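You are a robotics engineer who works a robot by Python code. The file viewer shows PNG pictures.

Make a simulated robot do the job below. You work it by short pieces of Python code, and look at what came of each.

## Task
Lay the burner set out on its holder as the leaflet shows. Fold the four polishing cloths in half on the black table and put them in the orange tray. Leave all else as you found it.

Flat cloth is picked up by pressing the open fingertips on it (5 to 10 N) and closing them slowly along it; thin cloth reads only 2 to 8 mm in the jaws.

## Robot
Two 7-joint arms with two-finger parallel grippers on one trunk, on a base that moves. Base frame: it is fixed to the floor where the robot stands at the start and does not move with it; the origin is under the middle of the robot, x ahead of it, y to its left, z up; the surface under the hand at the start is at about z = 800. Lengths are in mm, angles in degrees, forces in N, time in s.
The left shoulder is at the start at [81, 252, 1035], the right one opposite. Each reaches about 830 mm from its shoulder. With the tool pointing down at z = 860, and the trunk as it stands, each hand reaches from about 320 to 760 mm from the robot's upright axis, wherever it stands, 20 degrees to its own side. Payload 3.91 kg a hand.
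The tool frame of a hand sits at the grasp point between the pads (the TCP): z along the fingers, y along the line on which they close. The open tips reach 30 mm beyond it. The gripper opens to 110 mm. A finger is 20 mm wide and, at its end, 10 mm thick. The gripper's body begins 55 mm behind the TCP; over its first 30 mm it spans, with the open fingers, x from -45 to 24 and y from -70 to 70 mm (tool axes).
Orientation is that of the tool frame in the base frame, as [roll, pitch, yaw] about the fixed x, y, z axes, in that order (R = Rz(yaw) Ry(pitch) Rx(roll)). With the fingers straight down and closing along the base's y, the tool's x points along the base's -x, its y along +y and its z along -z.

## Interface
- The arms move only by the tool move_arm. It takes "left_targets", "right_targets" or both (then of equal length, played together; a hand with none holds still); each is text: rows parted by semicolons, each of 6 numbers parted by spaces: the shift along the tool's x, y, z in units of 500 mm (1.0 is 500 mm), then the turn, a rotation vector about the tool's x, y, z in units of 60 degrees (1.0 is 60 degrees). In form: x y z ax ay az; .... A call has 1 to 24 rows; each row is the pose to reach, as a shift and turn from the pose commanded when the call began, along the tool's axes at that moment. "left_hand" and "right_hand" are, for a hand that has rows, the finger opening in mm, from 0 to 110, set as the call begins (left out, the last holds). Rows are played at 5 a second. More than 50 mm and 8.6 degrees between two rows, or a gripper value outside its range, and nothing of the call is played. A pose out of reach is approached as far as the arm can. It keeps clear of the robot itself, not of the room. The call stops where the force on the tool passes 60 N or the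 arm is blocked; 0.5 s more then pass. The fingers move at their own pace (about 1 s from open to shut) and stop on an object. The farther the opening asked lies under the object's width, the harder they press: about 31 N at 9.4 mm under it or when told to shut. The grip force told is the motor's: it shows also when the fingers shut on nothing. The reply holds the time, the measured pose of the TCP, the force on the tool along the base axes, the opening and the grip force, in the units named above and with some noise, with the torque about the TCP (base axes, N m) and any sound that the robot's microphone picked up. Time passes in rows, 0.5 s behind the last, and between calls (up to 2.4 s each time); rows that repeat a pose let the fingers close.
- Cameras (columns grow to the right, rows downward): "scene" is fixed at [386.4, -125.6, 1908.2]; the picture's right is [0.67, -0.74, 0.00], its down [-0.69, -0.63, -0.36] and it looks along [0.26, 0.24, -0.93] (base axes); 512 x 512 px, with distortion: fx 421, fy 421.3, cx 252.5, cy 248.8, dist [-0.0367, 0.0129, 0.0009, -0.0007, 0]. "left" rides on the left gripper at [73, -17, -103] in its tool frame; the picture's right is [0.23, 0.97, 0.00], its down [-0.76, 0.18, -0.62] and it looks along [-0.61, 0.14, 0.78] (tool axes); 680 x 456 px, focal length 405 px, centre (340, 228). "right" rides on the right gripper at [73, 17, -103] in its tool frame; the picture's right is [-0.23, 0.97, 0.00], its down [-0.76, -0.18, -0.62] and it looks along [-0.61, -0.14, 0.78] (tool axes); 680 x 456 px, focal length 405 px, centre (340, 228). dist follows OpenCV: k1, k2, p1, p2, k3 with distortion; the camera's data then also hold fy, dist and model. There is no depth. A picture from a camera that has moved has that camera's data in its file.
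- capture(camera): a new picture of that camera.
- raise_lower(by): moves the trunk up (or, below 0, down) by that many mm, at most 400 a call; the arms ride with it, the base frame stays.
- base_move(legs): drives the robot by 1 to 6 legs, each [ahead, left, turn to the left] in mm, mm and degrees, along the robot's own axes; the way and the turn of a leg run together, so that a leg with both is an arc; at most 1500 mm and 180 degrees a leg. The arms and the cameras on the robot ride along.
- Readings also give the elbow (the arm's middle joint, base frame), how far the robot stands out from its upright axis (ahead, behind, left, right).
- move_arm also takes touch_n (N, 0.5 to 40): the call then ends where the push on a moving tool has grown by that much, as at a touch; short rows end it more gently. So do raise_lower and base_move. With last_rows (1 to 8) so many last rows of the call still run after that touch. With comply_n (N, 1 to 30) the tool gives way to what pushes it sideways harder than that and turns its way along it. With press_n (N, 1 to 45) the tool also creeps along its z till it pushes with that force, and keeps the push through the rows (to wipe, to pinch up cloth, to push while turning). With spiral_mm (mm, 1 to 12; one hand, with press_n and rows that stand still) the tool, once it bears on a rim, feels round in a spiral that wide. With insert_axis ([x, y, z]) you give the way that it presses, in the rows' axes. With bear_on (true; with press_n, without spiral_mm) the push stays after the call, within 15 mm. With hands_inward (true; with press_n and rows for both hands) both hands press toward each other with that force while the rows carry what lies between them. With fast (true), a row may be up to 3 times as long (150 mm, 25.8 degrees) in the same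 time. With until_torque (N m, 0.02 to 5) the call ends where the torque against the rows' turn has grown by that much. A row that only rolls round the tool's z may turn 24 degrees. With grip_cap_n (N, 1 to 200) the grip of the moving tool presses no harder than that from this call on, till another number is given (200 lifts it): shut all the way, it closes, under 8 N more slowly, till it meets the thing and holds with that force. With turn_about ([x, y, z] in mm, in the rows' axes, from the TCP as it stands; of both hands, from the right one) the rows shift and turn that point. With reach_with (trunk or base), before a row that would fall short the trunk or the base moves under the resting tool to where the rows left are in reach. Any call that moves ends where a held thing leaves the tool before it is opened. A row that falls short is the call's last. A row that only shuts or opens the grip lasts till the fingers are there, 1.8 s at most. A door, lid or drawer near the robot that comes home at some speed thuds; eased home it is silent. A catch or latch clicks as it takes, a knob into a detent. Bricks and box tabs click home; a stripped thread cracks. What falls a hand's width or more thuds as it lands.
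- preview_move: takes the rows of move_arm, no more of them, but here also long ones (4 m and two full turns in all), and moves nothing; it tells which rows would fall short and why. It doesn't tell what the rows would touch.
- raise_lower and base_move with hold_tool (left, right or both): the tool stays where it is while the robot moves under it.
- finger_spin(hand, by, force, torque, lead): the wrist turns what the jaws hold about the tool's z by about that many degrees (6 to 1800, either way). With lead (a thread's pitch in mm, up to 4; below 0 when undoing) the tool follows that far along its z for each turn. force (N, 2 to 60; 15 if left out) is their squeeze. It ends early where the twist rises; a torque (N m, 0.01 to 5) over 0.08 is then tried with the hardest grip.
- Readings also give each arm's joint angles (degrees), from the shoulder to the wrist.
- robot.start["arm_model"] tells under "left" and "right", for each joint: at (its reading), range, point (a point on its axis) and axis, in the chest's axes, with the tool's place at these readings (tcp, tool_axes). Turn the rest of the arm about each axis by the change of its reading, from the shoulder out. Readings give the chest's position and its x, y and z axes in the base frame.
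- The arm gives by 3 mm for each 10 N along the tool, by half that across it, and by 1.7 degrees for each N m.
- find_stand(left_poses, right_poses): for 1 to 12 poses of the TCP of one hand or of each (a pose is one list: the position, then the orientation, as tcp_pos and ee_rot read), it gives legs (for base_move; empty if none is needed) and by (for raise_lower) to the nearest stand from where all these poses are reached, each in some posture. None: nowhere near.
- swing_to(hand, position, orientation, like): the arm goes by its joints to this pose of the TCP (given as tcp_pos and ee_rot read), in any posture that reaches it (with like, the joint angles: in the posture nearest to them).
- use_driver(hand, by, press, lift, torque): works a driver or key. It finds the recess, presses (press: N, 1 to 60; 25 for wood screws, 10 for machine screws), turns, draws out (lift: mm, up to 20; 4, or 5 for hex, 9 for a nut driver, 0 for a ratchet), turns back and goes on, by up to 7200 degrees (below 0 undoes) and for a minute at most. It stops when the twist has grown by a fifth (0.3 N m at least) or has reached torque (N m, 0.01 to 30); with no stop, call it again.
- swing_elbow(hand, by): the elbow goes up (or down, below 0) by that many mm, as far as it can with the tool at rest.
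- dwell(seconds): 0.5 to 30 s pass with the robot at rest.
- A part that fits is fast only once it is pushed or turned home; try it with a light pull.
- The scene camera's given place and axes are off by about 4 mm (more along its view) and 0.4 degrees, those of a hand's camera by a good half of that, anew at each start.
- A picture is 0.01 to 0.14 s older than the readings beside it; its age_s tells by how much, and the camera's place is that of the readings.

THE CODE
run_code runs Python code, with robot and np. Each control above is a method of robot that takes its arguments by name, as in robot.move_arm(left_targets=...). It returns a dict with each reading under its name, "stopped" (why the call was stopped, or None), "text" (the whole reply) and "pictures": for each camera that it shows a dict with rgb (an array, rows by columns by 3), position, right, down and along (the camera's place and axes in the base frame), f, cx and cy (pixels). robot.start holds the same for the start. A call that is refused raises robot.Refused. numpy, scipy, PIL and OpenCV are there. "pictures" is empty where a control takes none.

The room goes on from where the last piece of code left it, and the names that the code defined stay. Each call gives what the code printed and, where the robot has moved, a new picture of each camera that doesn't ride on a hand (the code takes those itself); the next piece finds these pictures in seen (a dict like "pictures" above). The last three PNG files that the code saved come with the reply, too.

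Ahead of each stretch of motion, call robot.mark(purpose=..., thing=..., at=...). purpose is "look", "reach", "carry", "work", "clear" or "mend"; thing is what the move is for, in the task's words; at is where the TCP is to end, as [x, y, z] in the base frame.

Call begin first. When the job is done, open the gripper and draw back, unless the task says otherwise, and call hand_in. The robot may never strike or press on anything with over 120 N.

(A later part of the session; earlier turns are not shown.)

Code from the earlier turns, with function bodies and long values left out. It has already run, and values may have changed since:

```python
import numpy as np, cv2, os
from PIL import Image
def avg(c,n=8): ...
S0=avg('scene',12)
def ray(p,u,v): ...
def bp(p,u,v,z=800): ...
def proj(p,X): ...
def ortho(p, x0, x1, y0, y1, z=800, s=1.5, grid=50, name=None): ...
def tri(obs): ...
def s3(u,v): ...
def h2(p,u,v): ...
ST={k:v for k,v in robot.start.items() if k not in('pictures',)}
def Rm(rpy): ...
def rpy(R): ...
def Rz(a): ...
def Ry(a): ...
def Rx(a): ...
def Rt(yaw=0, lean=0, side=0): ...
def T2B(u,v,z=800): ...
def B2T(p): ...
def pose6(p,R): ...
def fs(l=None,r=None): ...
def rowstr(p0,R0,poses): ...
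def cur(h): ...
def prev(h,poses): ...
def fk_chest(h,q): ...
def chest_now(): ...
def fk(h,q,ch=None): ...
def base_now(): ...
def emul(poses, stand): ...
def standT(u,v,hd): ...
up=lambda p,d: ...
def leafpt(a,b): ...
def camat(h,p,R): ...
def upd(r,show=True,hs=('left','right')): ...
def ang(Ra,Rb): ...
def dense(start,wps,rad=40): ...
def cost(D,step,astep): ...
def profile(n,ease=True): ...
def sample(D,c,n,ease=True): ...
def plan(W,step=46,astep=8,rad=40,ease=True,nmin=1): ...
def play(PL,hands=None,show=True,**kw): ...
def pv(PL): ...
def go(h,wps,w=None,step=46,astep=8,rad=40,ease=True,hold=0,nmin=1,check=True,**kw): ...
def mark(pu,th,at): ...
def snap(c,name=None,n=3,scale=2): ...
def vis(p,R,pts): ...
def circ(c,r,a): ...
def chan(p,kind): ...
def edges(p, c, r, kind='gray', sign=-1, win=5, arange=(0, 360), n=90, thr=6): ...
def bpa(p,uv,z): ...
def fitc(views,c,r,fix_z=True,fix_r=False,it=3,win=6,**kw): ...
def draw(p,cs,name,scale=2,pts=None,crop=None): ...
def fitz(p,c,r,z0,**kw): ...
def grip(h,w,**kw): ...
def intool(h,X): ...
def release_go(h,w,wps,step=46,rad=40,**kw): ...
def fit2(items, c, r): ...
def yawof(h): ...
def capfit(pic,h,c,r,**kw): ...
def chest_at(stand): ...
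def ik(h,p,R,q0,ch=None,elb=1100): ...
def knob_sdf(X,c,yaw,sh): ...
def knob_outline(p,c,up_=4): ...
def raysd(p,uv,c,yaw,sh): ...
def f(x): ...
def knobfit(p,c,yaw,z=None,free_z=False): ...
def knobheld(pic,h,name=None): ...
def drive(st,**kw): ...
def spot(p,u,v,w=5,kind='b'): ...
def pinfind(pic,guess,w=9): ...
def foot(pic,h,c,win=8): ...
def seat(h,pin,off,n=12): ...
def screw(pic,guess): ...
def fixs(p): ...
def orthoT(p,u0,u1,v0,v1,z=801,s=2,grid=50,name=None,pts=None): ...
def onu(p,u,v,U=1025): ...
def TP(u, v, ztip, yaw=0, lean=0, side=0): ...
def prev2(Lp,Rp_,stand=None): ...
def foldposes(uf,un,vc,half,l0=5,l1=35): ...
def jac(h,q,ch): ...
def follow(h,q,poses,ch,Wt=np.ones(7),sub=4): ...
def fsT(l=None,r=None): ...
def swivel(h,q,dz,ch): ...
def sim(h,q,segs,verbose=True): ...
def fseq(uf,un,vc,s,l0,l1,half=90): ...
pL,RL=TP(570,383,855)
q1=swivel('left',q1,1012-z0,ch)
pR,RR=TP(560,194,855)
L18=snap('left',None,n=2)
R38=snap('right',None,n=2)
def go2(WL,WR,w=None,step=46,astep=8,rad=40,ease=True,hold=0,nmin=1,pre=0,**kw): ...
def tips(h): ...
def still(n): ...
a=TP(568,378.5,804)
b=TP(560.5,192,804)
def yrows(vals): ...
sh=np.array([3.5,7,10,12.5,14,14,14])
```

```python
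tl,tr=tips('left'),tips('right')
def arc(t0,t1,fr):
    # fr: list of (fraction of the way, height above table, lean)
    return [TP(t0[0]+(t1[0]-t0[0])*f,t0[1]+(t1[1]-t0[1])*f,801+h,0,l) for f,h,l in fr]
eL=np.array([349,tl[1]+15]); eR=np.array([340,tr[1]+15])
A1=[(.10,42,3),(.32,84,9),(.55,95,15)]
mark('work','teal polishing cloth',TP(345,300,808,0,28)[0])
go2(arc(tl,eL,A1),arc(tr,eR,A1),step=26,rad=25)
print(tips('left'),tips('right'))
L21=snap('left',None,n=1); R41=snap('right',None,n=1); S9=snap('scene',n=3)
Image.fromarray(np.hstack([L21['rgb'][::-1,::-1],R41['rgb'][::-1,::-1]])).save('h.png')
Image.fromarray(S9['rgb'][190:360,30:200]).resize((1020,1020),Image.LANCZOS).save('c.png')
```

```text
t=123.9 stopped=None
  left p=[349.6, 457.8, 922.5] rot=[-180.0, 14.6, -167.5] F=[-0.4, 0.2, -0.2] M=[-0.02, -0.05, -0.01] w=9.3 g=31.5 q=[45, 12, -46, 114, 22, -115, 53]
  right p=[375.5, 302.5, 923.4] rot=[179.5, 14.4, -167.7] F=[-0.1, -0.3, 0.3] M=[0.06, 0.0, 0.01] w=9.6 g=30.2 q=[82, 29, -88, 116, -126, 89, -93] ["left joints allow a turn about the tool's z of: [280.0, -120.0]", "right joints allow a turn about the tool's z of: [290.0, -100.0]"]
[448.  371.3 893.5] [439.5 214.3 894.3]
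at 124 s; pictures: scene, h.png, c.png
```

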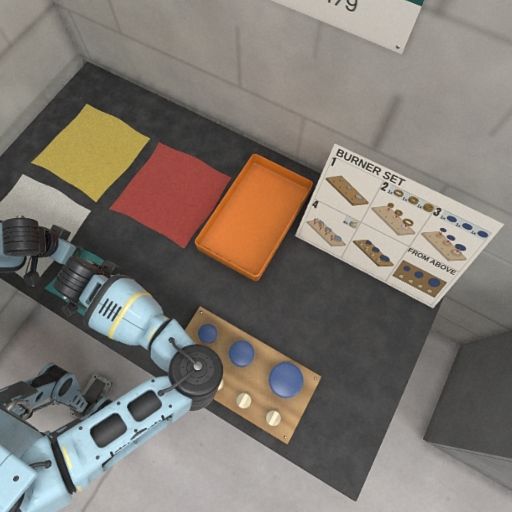

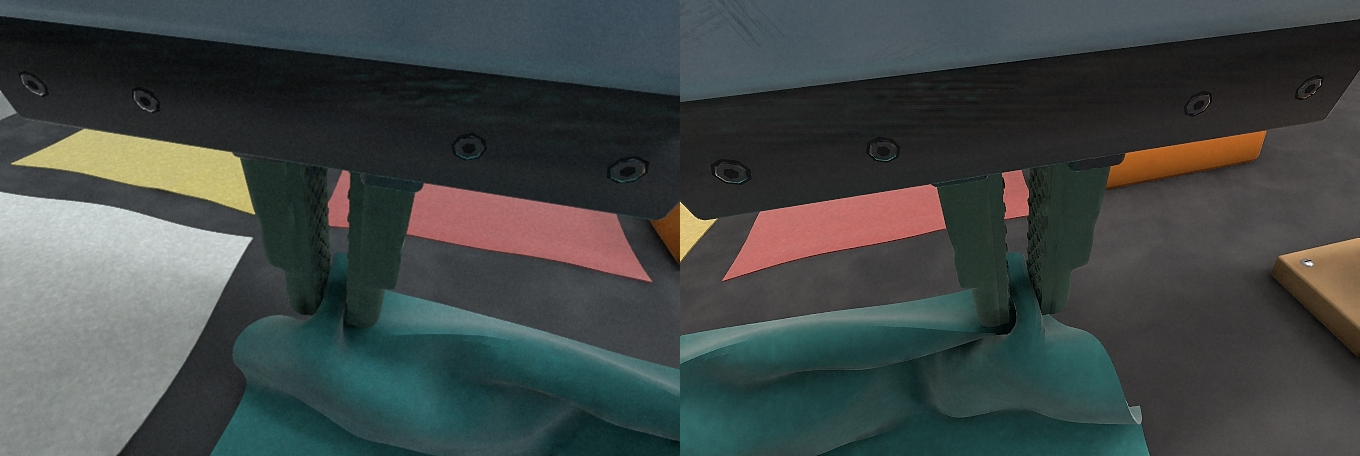

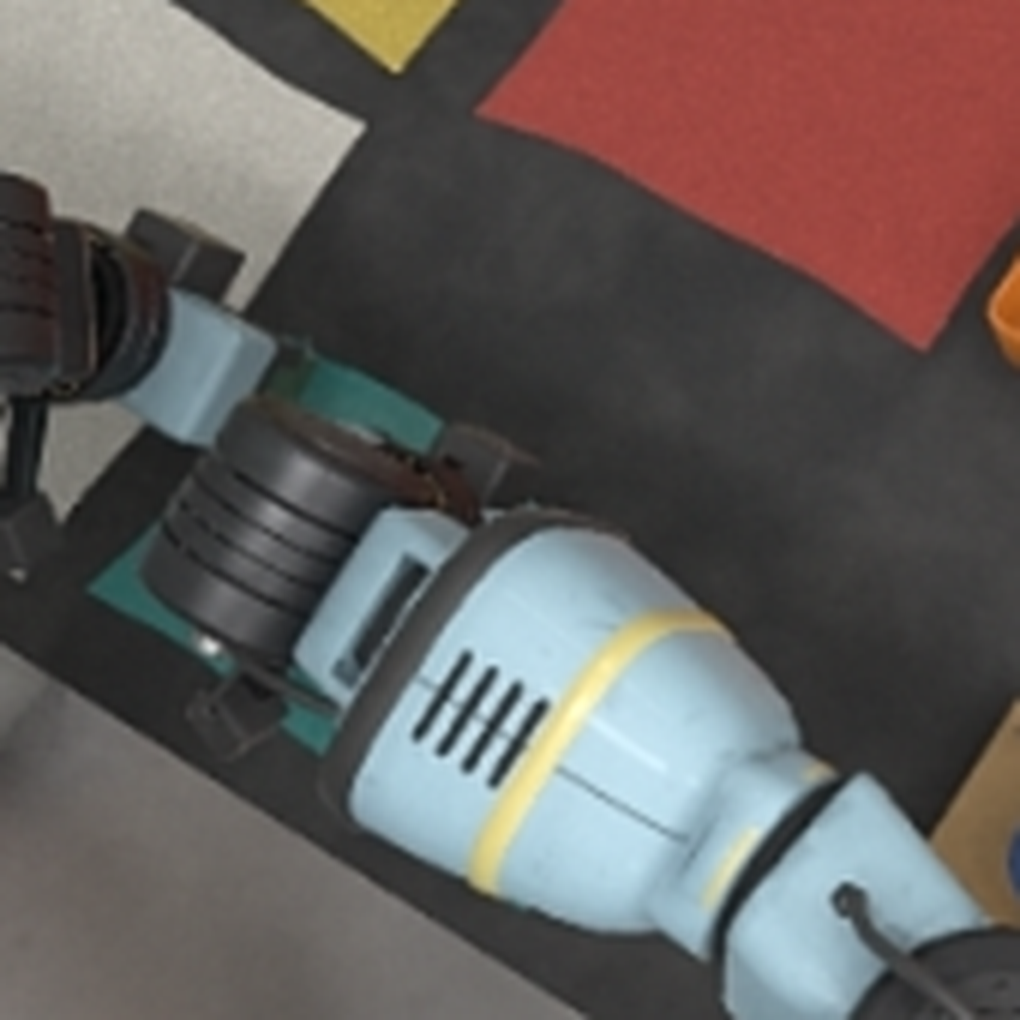

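```python
print('NL now',B2T(bp(fixs(S9),44.3,287.7,801)),'before',B2T(bp(fixs(S0),43.9,290.3,801)), 'edge pt',B2T(bp(fixs(S9),83.3,315.4,801)))
for l1 in (35,45,55,65,75):
    A2=[(.80,72,(15+l1)/2),(1.0,30,l1)]
    PL=plan({'left':arc(tl,eL,A2),'right':arc(tr,eR,A2)},26,8,25)
    print(l1,pv(PL)[:330])
    for h in PL:
        q,el,e=follow(h,ST[h+'_joint angles'],PL[h],chest_now())[-1]; print('    ',q.round(),B2T(el))
```

```text
NL now [326.7 433.4 801. ] before [320.5 429.6 801. ] edge pt [319.9 292.5 801. ]
35 every row is in reach
     [ 27.  26. -66. 131. -11. -99.  66.] [135.4 663.8 928.2]
     [  70.   24. -109.  130. -168.  101.  -70.] [ 311.4  -70.9 1044.4]
45 every row is in reach
     [ 25.  28. -72. 130. -25. -93.  71.] [122.6 674.6 929.6]
     [  68.   22. -115.  129. -181.  106.  -67.] [ 307.4  -59.2 1032.7]
55 every row is in reach
     [ 24.  29. -77. 127. -38. -88.  76.] [111.2 681.7 930.4]
     [  67.   20. -121.  127. -193.  111.  -64.] [ 302.9  -45.8 1021.1]
65 right hand would fall short: row 7, 8 (row 7: joint 3, 5 at its end (1 is at the shoulder); short by 9.0 mm and 3.0 degrees; another posture of the arm reaches the last pose; with reach_with the robot looks for a place from which the rows are in reach)
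     [ 22.  30. -81. 123. -52. -85.  83.] [102.7 684.6 930.3]
     [  65.   17. -127.  122. -204.  115.  -63.] [ 297.5  -31.5 1009.7]
75 right hand would fall short: row 7, 8, 9 (row 7: joint 3, 5 at its end (1 is at the shoulder); short by 14.0 mm and 5.0 degrees; no clear posture reaches the last pose from here; it does with the base 0.0 mm ahead and 100.0 to the left; it does with the tool turned by [-4.0, -1.0, -15.0] degrees about the base axes; with reach_w
     [ 22.  30. -84. 117. -65. -83.  90.] [ 97.9 683.1 928.9]
     [  63.   14. -131.  116. -213.  120.  -61.] [291.1 -16.9 998.8]
at 124 s; pictures: scene
```

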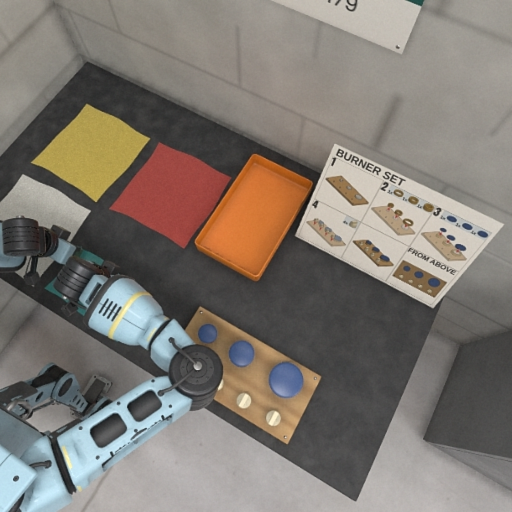

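```python
eL=np.array([352,380.]); eR=np.array([343,221.])
A2=[(.82,70,31),(1.0,28,45)]
mark('work','teal polishing cloth',TP(348,300,829,0,45)[0])
go2(arc(tl,eL,A2),arc(tr,eR,A2),step=26,rad=25)
print(tips('left'),tips('right'),B2T(ST['left_elbow']),B2T(ST['right_elbow']))
def both(name='h.png',sc=1):
    a=snap('left',None,n=1); b=snap('right',None,n=1)
    im=np.vstack([a['rgb'][::-1,::-1][150:],b['rgb'][::-1,::-1][150:]])
    Image.fromarray(im).resize((1360,im.shape[0]*2),Image.LANCZOS).save(name); return a,b
L22,R42=both(); S10=snap('scene',n=3)
Image.fromarray(S10['rgb'][190:360,30:200]).resize((1020,1020),Image.LANCZOS).save('c.png')
```

```text
t=125.9 stopped=None
  left p=[240.8, 442.4, 849.1] rot=[-179.7, 45.2, -167.0] F=[-0.6, -0.1, -0.3] M=[0.02, -0.07, 0.0] w=9.3 g=31.0 q=[25, 28, -71, 130, -25, -92, 71]
  right p=[266.9, 285.3, 849.6] rot=[-179.8, 45.0, -167.2] F=[-0.3, -0.2, 0.2] M=[0.03, -0.01, 0.0] w=9.6 g=30.6 q=[90, 7, -136, 129, -164, 101, -39] ["left joints allow a turn about the tool's z of: [330.0, -60.0]", "right joints allow a turn about the tool's z of: [210.0, -150.0]"]
[352.1 379.8 828. ] [343.5 220.8 828.4] [120.5 673.7 928. ] [ 374.1   20.6 1125.8]
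at 126 s; pictures: scene, h.png, c.png
```

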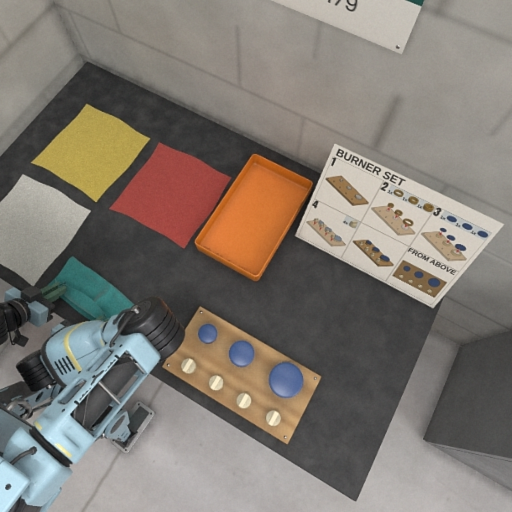

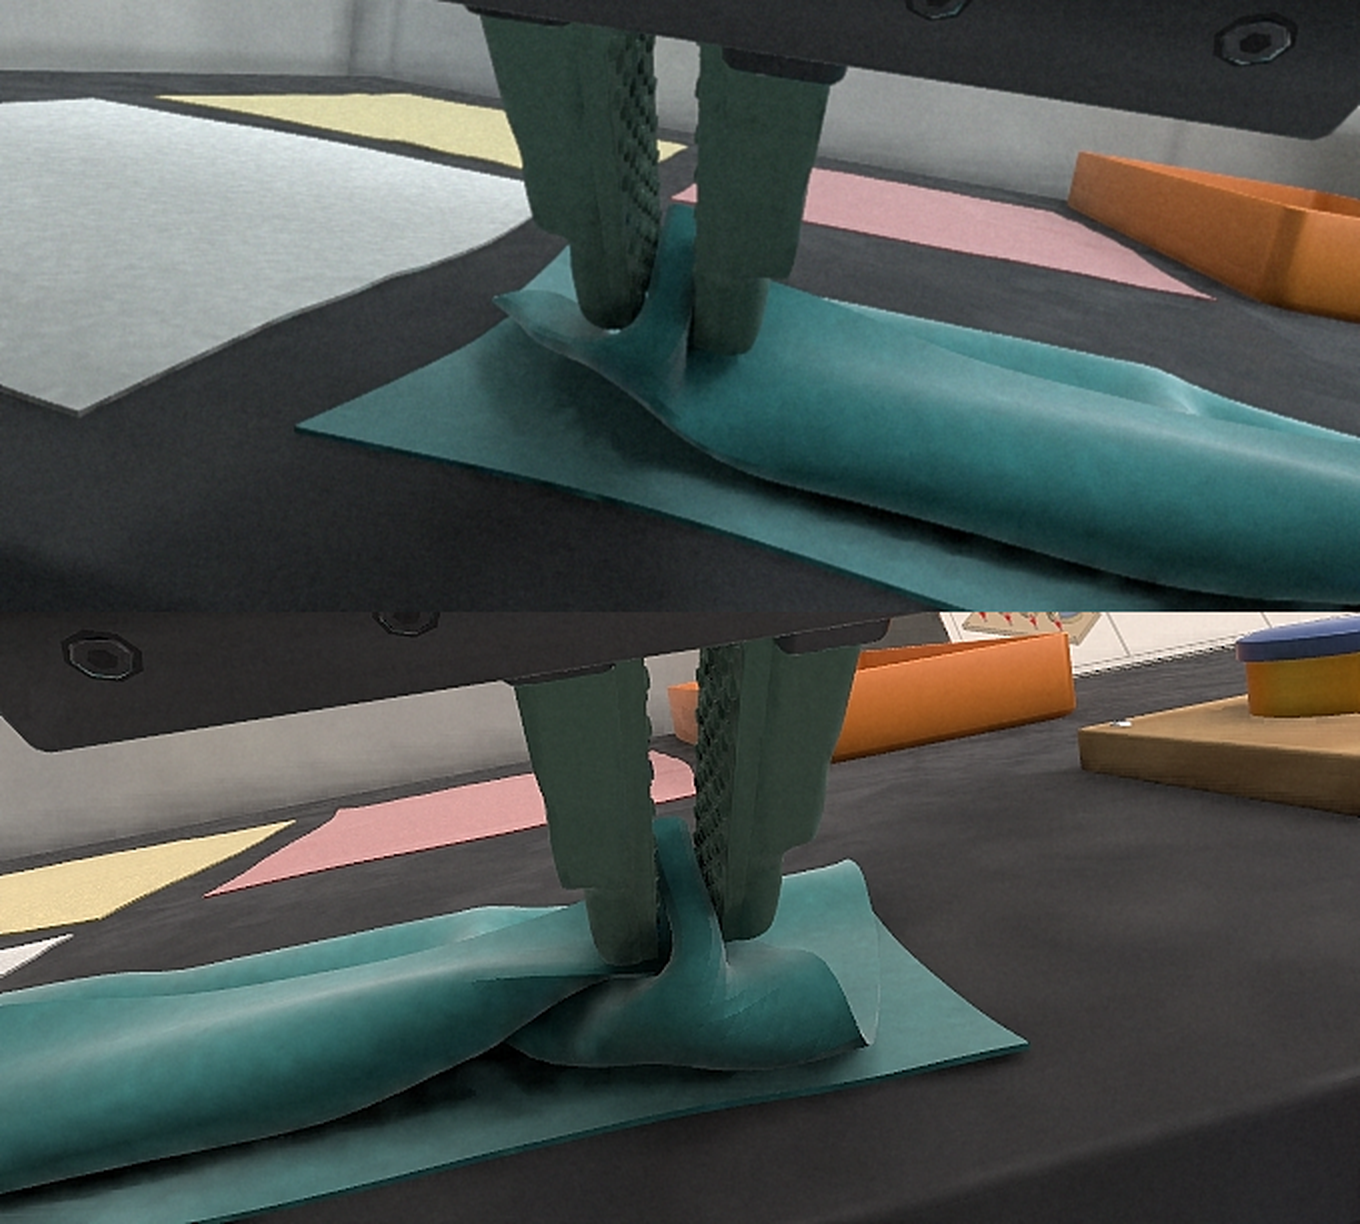

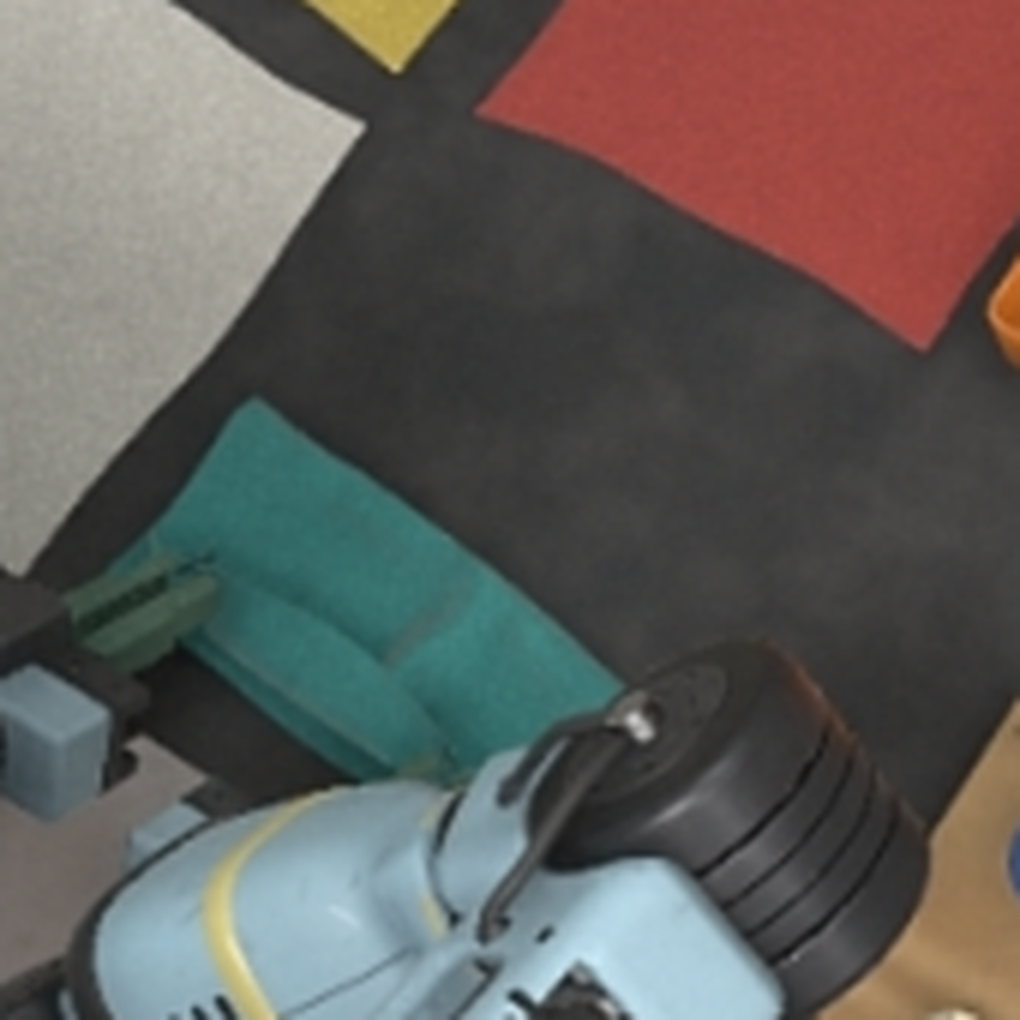

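```python
_=orthoT(S10,280,500,130,470,z=808,s=4,grid=20,name='o.png')
def hr(p,u,v,row): # coords in the 'both' picture
    return (p,679.5-(u+.5)/2,455.5-((v-(612 if row else 0)+.5)/2+150))
print('NL',B2T(bp(*hr(L22,297,428,0),801)),'NR',B2T(bp(*hr(R42,1027,1044,1),801)),'mid',B2T(bp(*hr(R42,400,1182,1),801)),B2T(bp(*hr(L22,900,590,0),801)))
```

```text
NL [317.4 430.9 801. ] NR [313.2 170.5 801. ] mid [316.8 270.6 801. ] [315.8 337.3 801. ]
at 126 s; pictures: o.png
```

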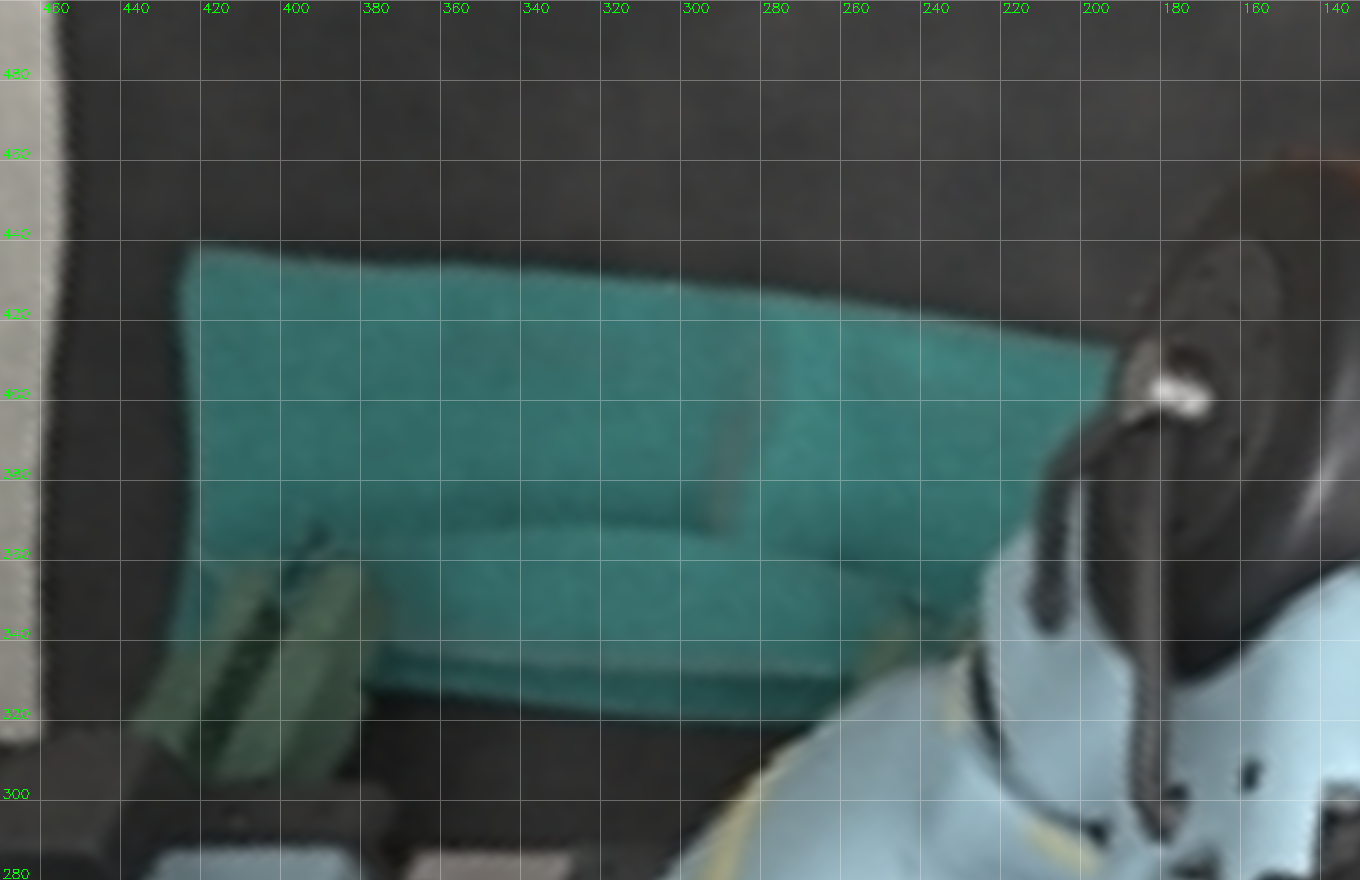

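```python
for l in (62,58,55,52):
    WL=[TP(395,381,882,0,l-5),TP(428,381,903,0,l-3),TP(405,382,878,0,l),TP(385,382,850,0,l)]
    WR=[TP(390,220,882,0,l-5),TP(425,219,903,0,l-3),TP(402,218,878,0,l),TP(380,218,850,0,l)]
    t=pv(plan({'left':WL,'right':WR},22,8,12)); print(l,t[:200])
    if 'every row' in t: break
mark('mend','teal polishing cloth',(WL[-1][0]+WR[-1][0])/2)
go2(WL,WR,step=22,rad=12)
print(tips('left'),tips('right'))
L23,R43=both(); S11=snap('scene',n=3)
_=orthoT(S11,280,500,130,470,z=808,s=4,grid=20,name='o.png')
```

```text
62 right hand would fall short: row 9 (row 9: joint 3, 5 at its end (1 is at the shoulder); short by 7.0 mm and 0.0 degrees; another posture of the arm reaches the last pose; with reach_with the robot lo
58 every row is in reach
t=128.2 stopped=None
  left p=[268.7, 450.9, 866.2] rot=[-179.8, 57.9, -167.3] F=[-0.4, -1.0, -0.5] M=[0.07, -0.06, 0.09] w=9.3 g=31.3 q=[26, 29, -73, 127, -36, -86, 74]
  right p=[299.1, 289.9, 866.3] rot=[-179.7, 58.3, -167.2] F=[-0.3, 0.1, 0.2] M=[0.01, 0.01, 0.0] w=9.6 g=30.9 q=[97, -2, -145, 126, -164, 106, -27] ["left joints allow a turn about the tool's z of: [320.0, -90.0]", "right joints allow a turn about the tool's z of: [200.0, -140.0]"]
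[385.3 382.  850.3] [380.3 218.3 850.5]
at 128 s; pictures: scene, h.png, o.png
```

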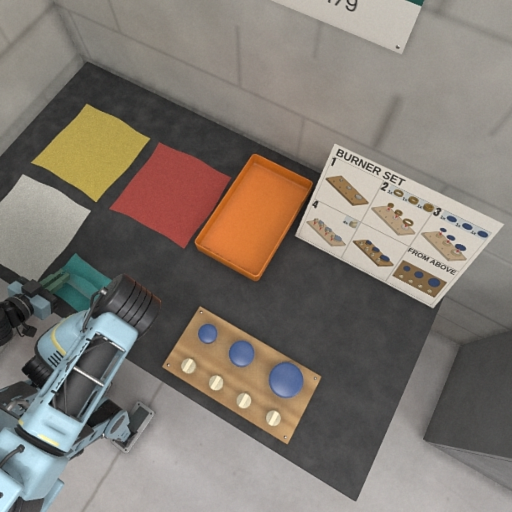

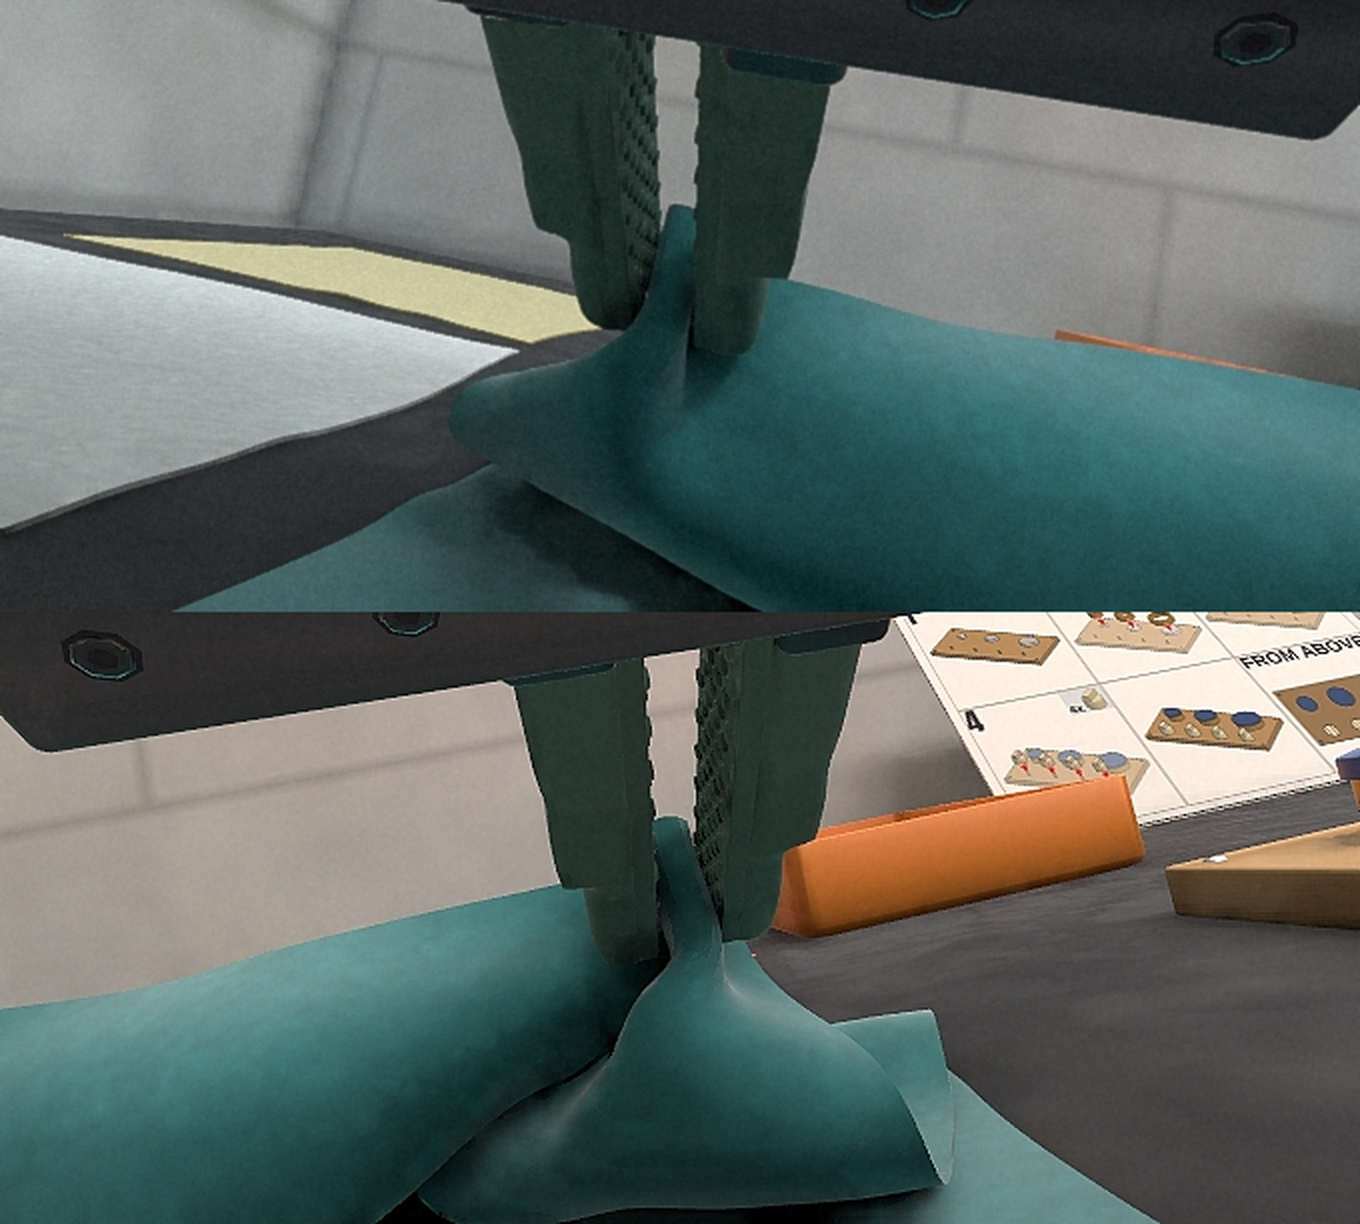

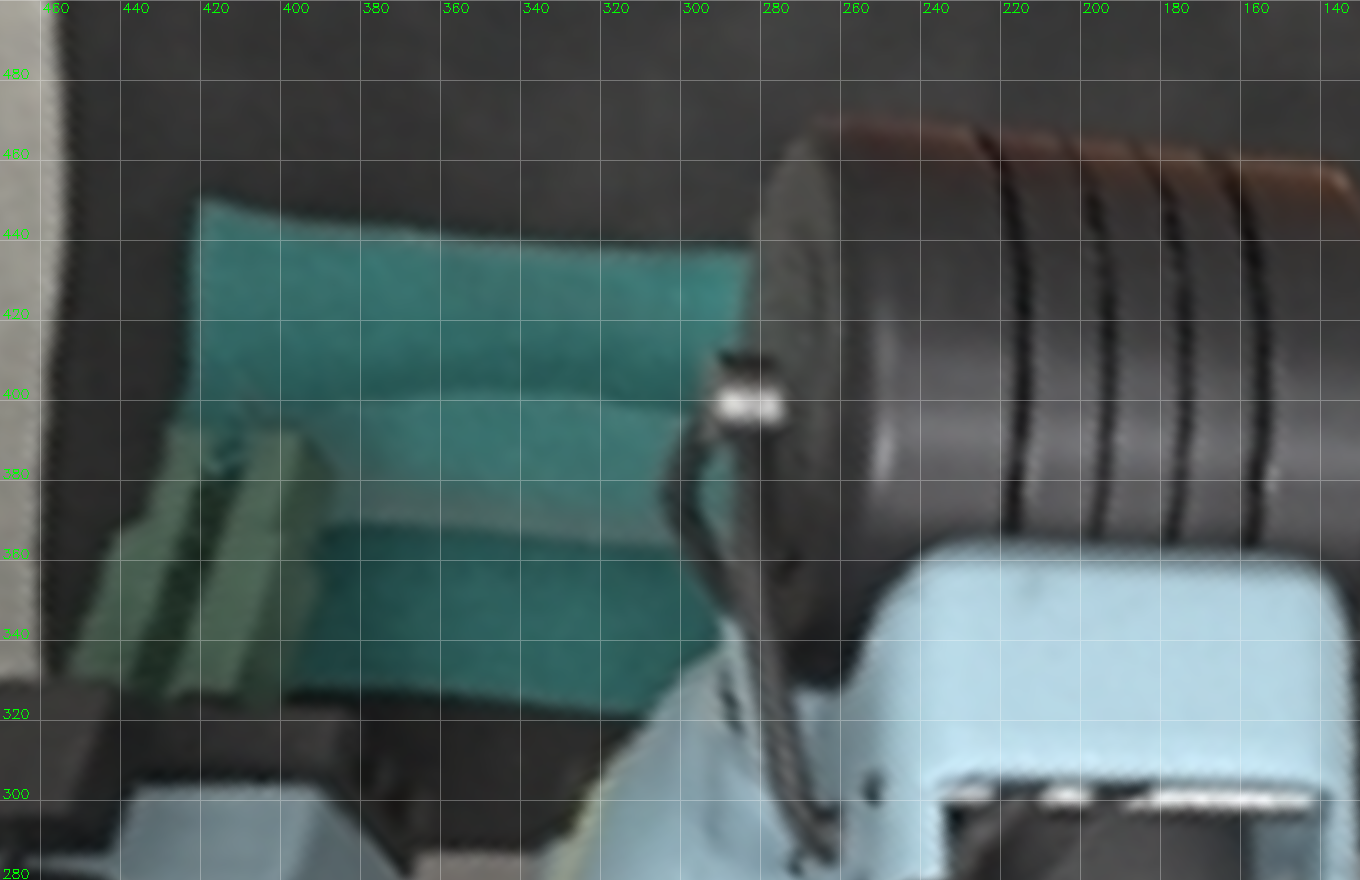

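```python
WL=[TP(386,382,812,0,58)]; WR=[TP(381,218,812,0,58)]
mark('work','teal polishing cloth',(WL[-1][0]+WR[-1][0])/2)
go2(WL,WR,step=8,ease=False,touch_n=2.5)
print(tips('left'),tips('right'))
L24,R44=both(); S12=snap('scene',n=3)
_=orthoT(S12,280,500,130,470,z=808,s=4,grid=20,name='o.png')
```

```text
NOT MOVED: right hand would fall short: row 3, 4, 5 (row 3: joint 3, 5 at its end (1 is at the shoulder); short by 6.0 mm and 0.0 degrees; another posture of the arm reaches the last pose; with reach_with the robot looks for a place from which the rows are in reach)
Traceback (most recent call last):
  File "code78", line 4, in <module>
    go2(WL,WR,step=8,ease=False,touch_n=2.5)
    ~~~^^^^^^^^^^^^^^^^^^^^^^^^^^^^^^^^^^^^^
  File "code71", line 6, in go2
    if 'every row' not in t: print('NOT MOVED:',t); raise RuntimeError(t)
                                                    ^^^^^^^^^^^^^^^^^^^^^
RuntimeError: right hand would fall short: row 3, 4, 5 (row 3: joint 3, 5 at its end (1 is at the shoulder); short by 6.0 mm and 0.0 degrees; another posture of the arm reaches the last pose; with reach_with the robot looks for a place from which the rows are in reach)
at 128 s; pictures: scene
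```

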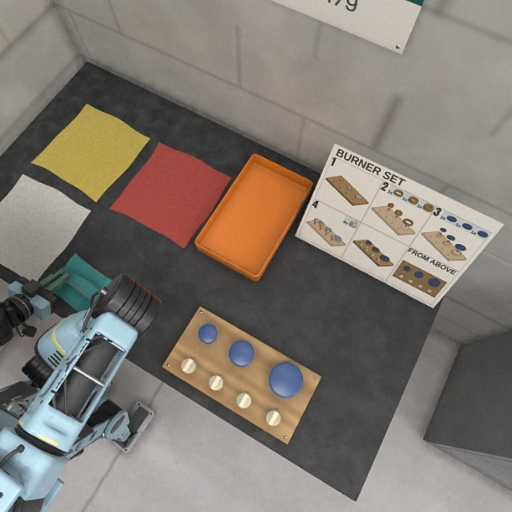

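```python
WL=[TP(384,382,810,0,52)]; WR=[TP(379,218,810,0,52)]
go2(WL,WR,step=8,ease=False,touch_n=2.5)
print(tips('left'),tips('right'))
L24,R44=both(); S12=snap('scene',n=3)
_=orthoT(S12,280,500,130,470,z=808,s=4,grid=20,name='o.png')
```

```text
t=130.5 stopped=stopped in row 5 (right hand): the force on the tool changed by as much as was asked; the commanded pose now lies on the row's line, as far along as the tool got
  left p=[269.2, 450.1, 830.3] rot=[179.8, 52.3, -167.7] F=[-0.7, -1.0, 0.5] M=[0.03, -0.11, 0.02] w=9.3 g=31.1 q=[26, 28, -72, 122, -31, -84, 75]
  right p=[299.4, 289.6, 830.1] rot=[179.7, 52.2, -167.8] F=[-0.1, 0.6, 1.6] M=[0.04, -0.02, 0.0] w=9.6 g=30.4 q=[95, -1, -146, 122, -164, 98, -28] ["left joints allow a turn about the tool's z of: [320.0, -100.0]", "right joints allow a turn about the tool's z of: [200.0, -140.0]", "stopped in row 5 (right hand): the force on the tool changed by as much as was asked; the commanded pose now lies on the row's line, as far along as the tool got"]
[384.  381.2 812. ] [378.7 218.  811.7]
at 130 s; pictures: scene, h.png, o.png
```

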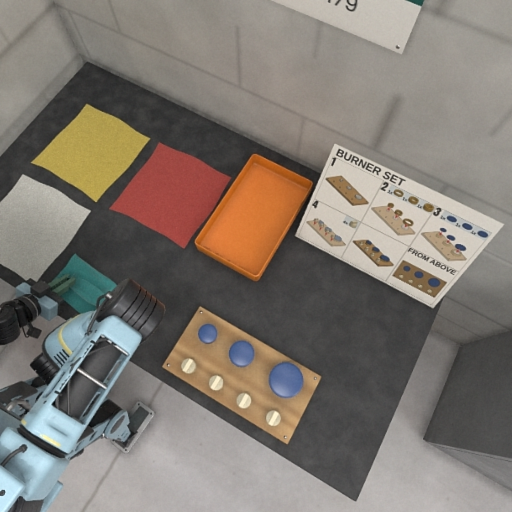

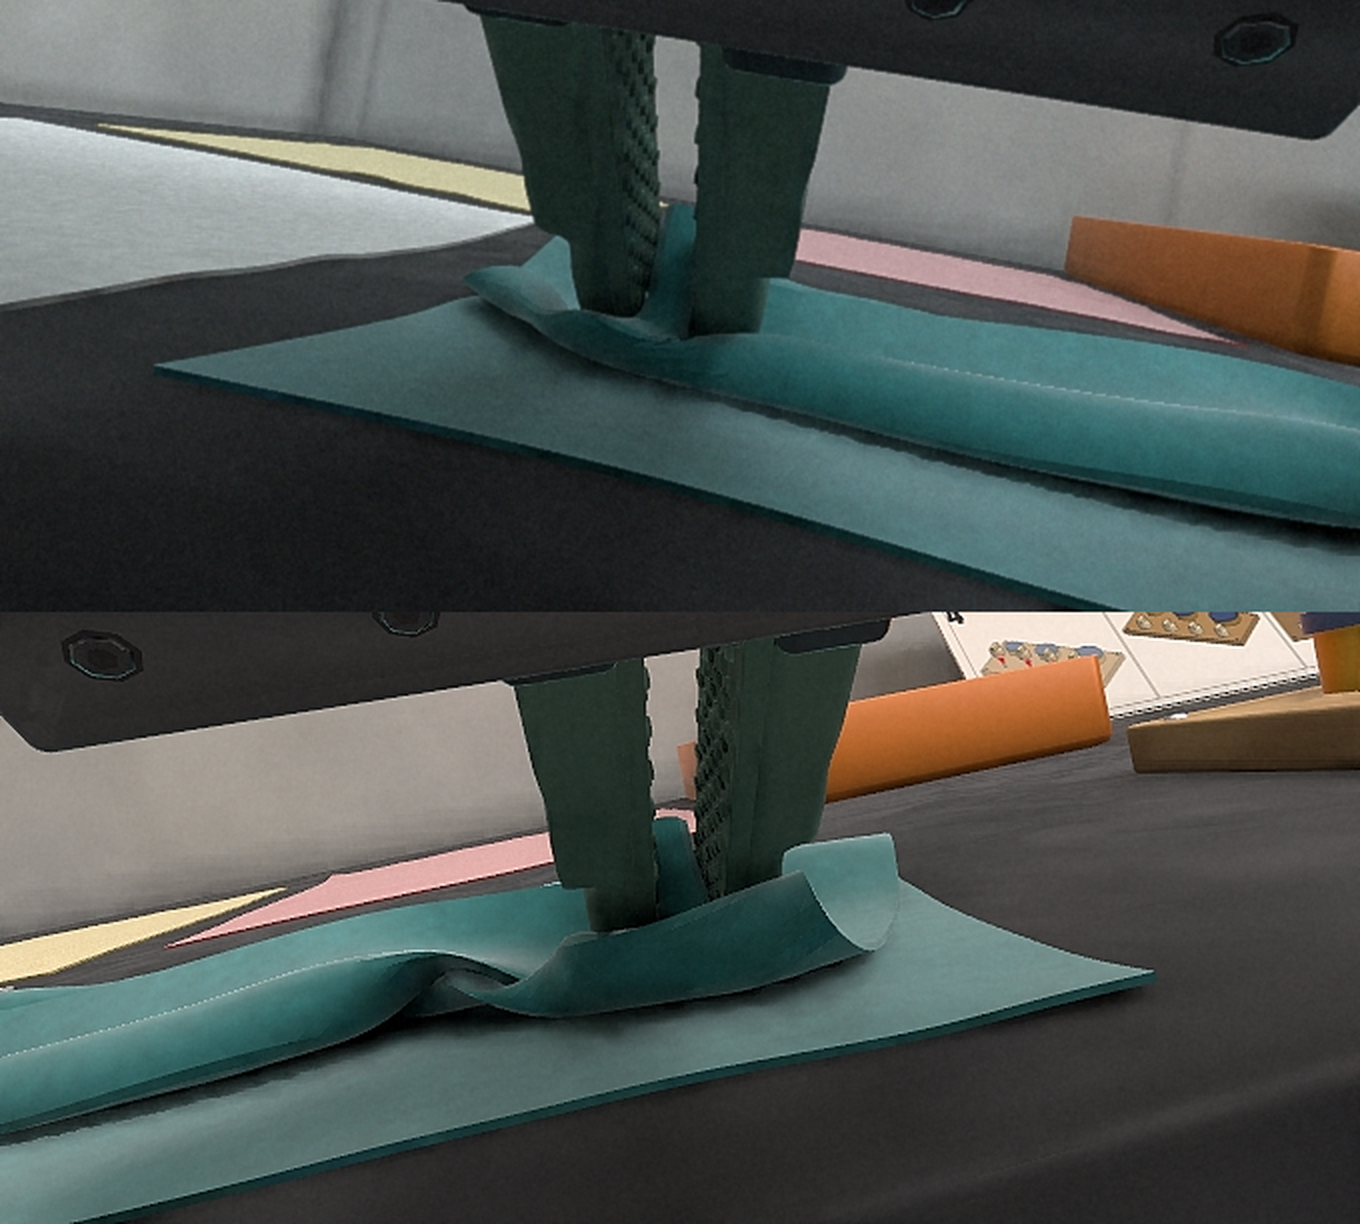

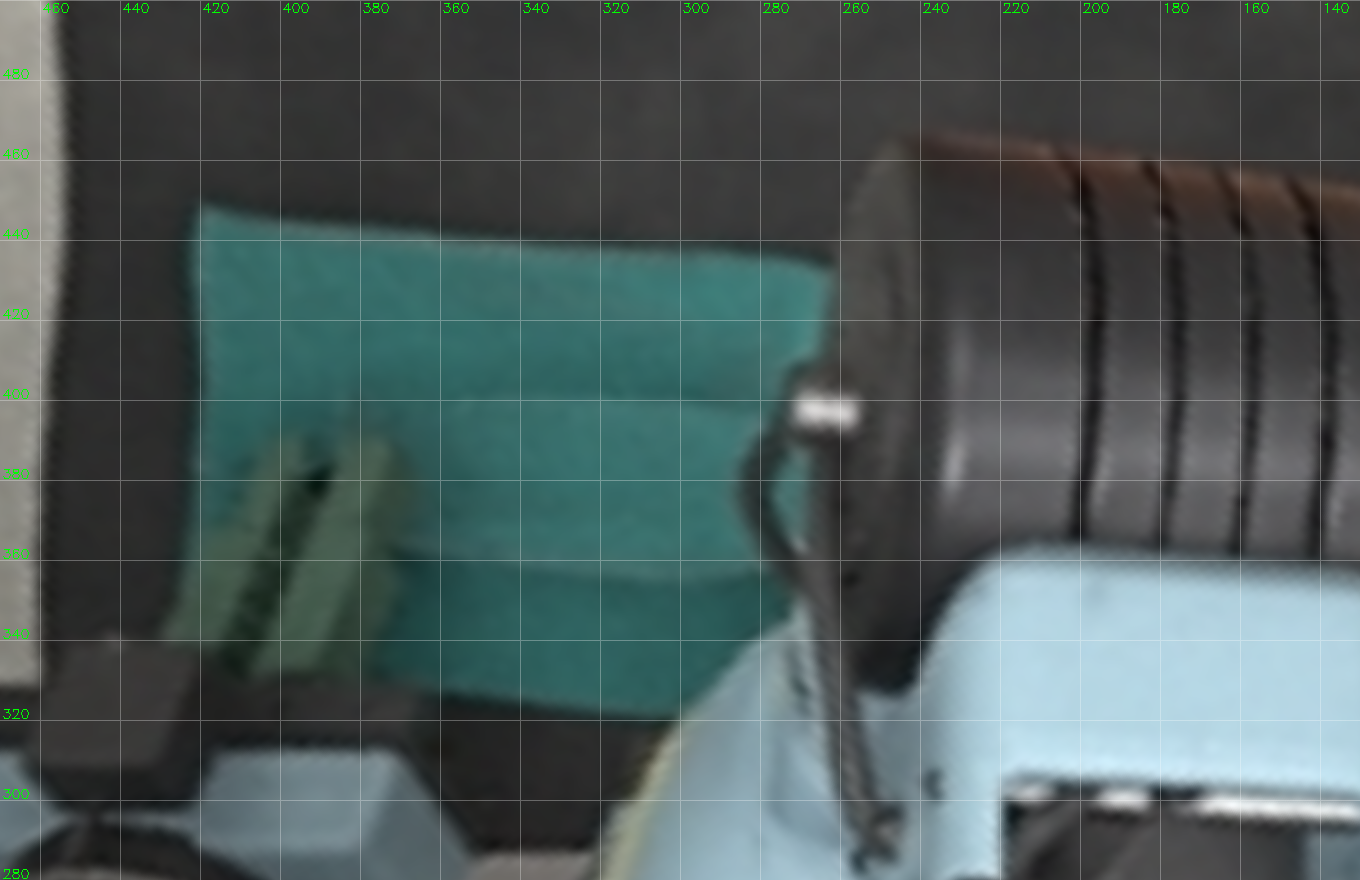

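```python
WL=[TP(349,383,812.5,0,50)]; WR=[TP(342,218,812.5,0,50)]
mark('work','teal polishing cloth',(WL[-1][0]+WR[-1][0])/2)
go2(WL,WR,step=12)
print(tips('left'),tips('right'))
L25,R45=both(); S13=snap('scene',n=3)
_=orthoT(S13,280,500,130,470,z=808,s=4,grid=20,name='o.png')
```

```text
t=132.0 stopped=None
  left p=[236.1, 445.4, 831.8] rot=[179.6, 49.9, -168.1] F=[-0.3, -2.2, -0.5] M=[0.01, -0.14, -0.01] w=9.3 g=31.0 q=[23, 29, -73, 126, -32, -87, 74]
  right p=[265.0, 282.0, 831.8] rot=[179.9, 50.0, -167.5] F=[-0.2, 1.6, 0.8] M=[0.07, 0.01, 0.06] w=9.6 g=30.7 q=[92, -2, -145, 125, -162, 102, -27] ["left joints allow a turn about the tool's z of: [320.0, -60.0]", "right joints allow a turn about the tool's z of: [200.0, -140.0]"]
[349.9 383.7 812.5] [342.7 218.  812.5]
at 132 s; pictures: scene, h.png, o.png
```

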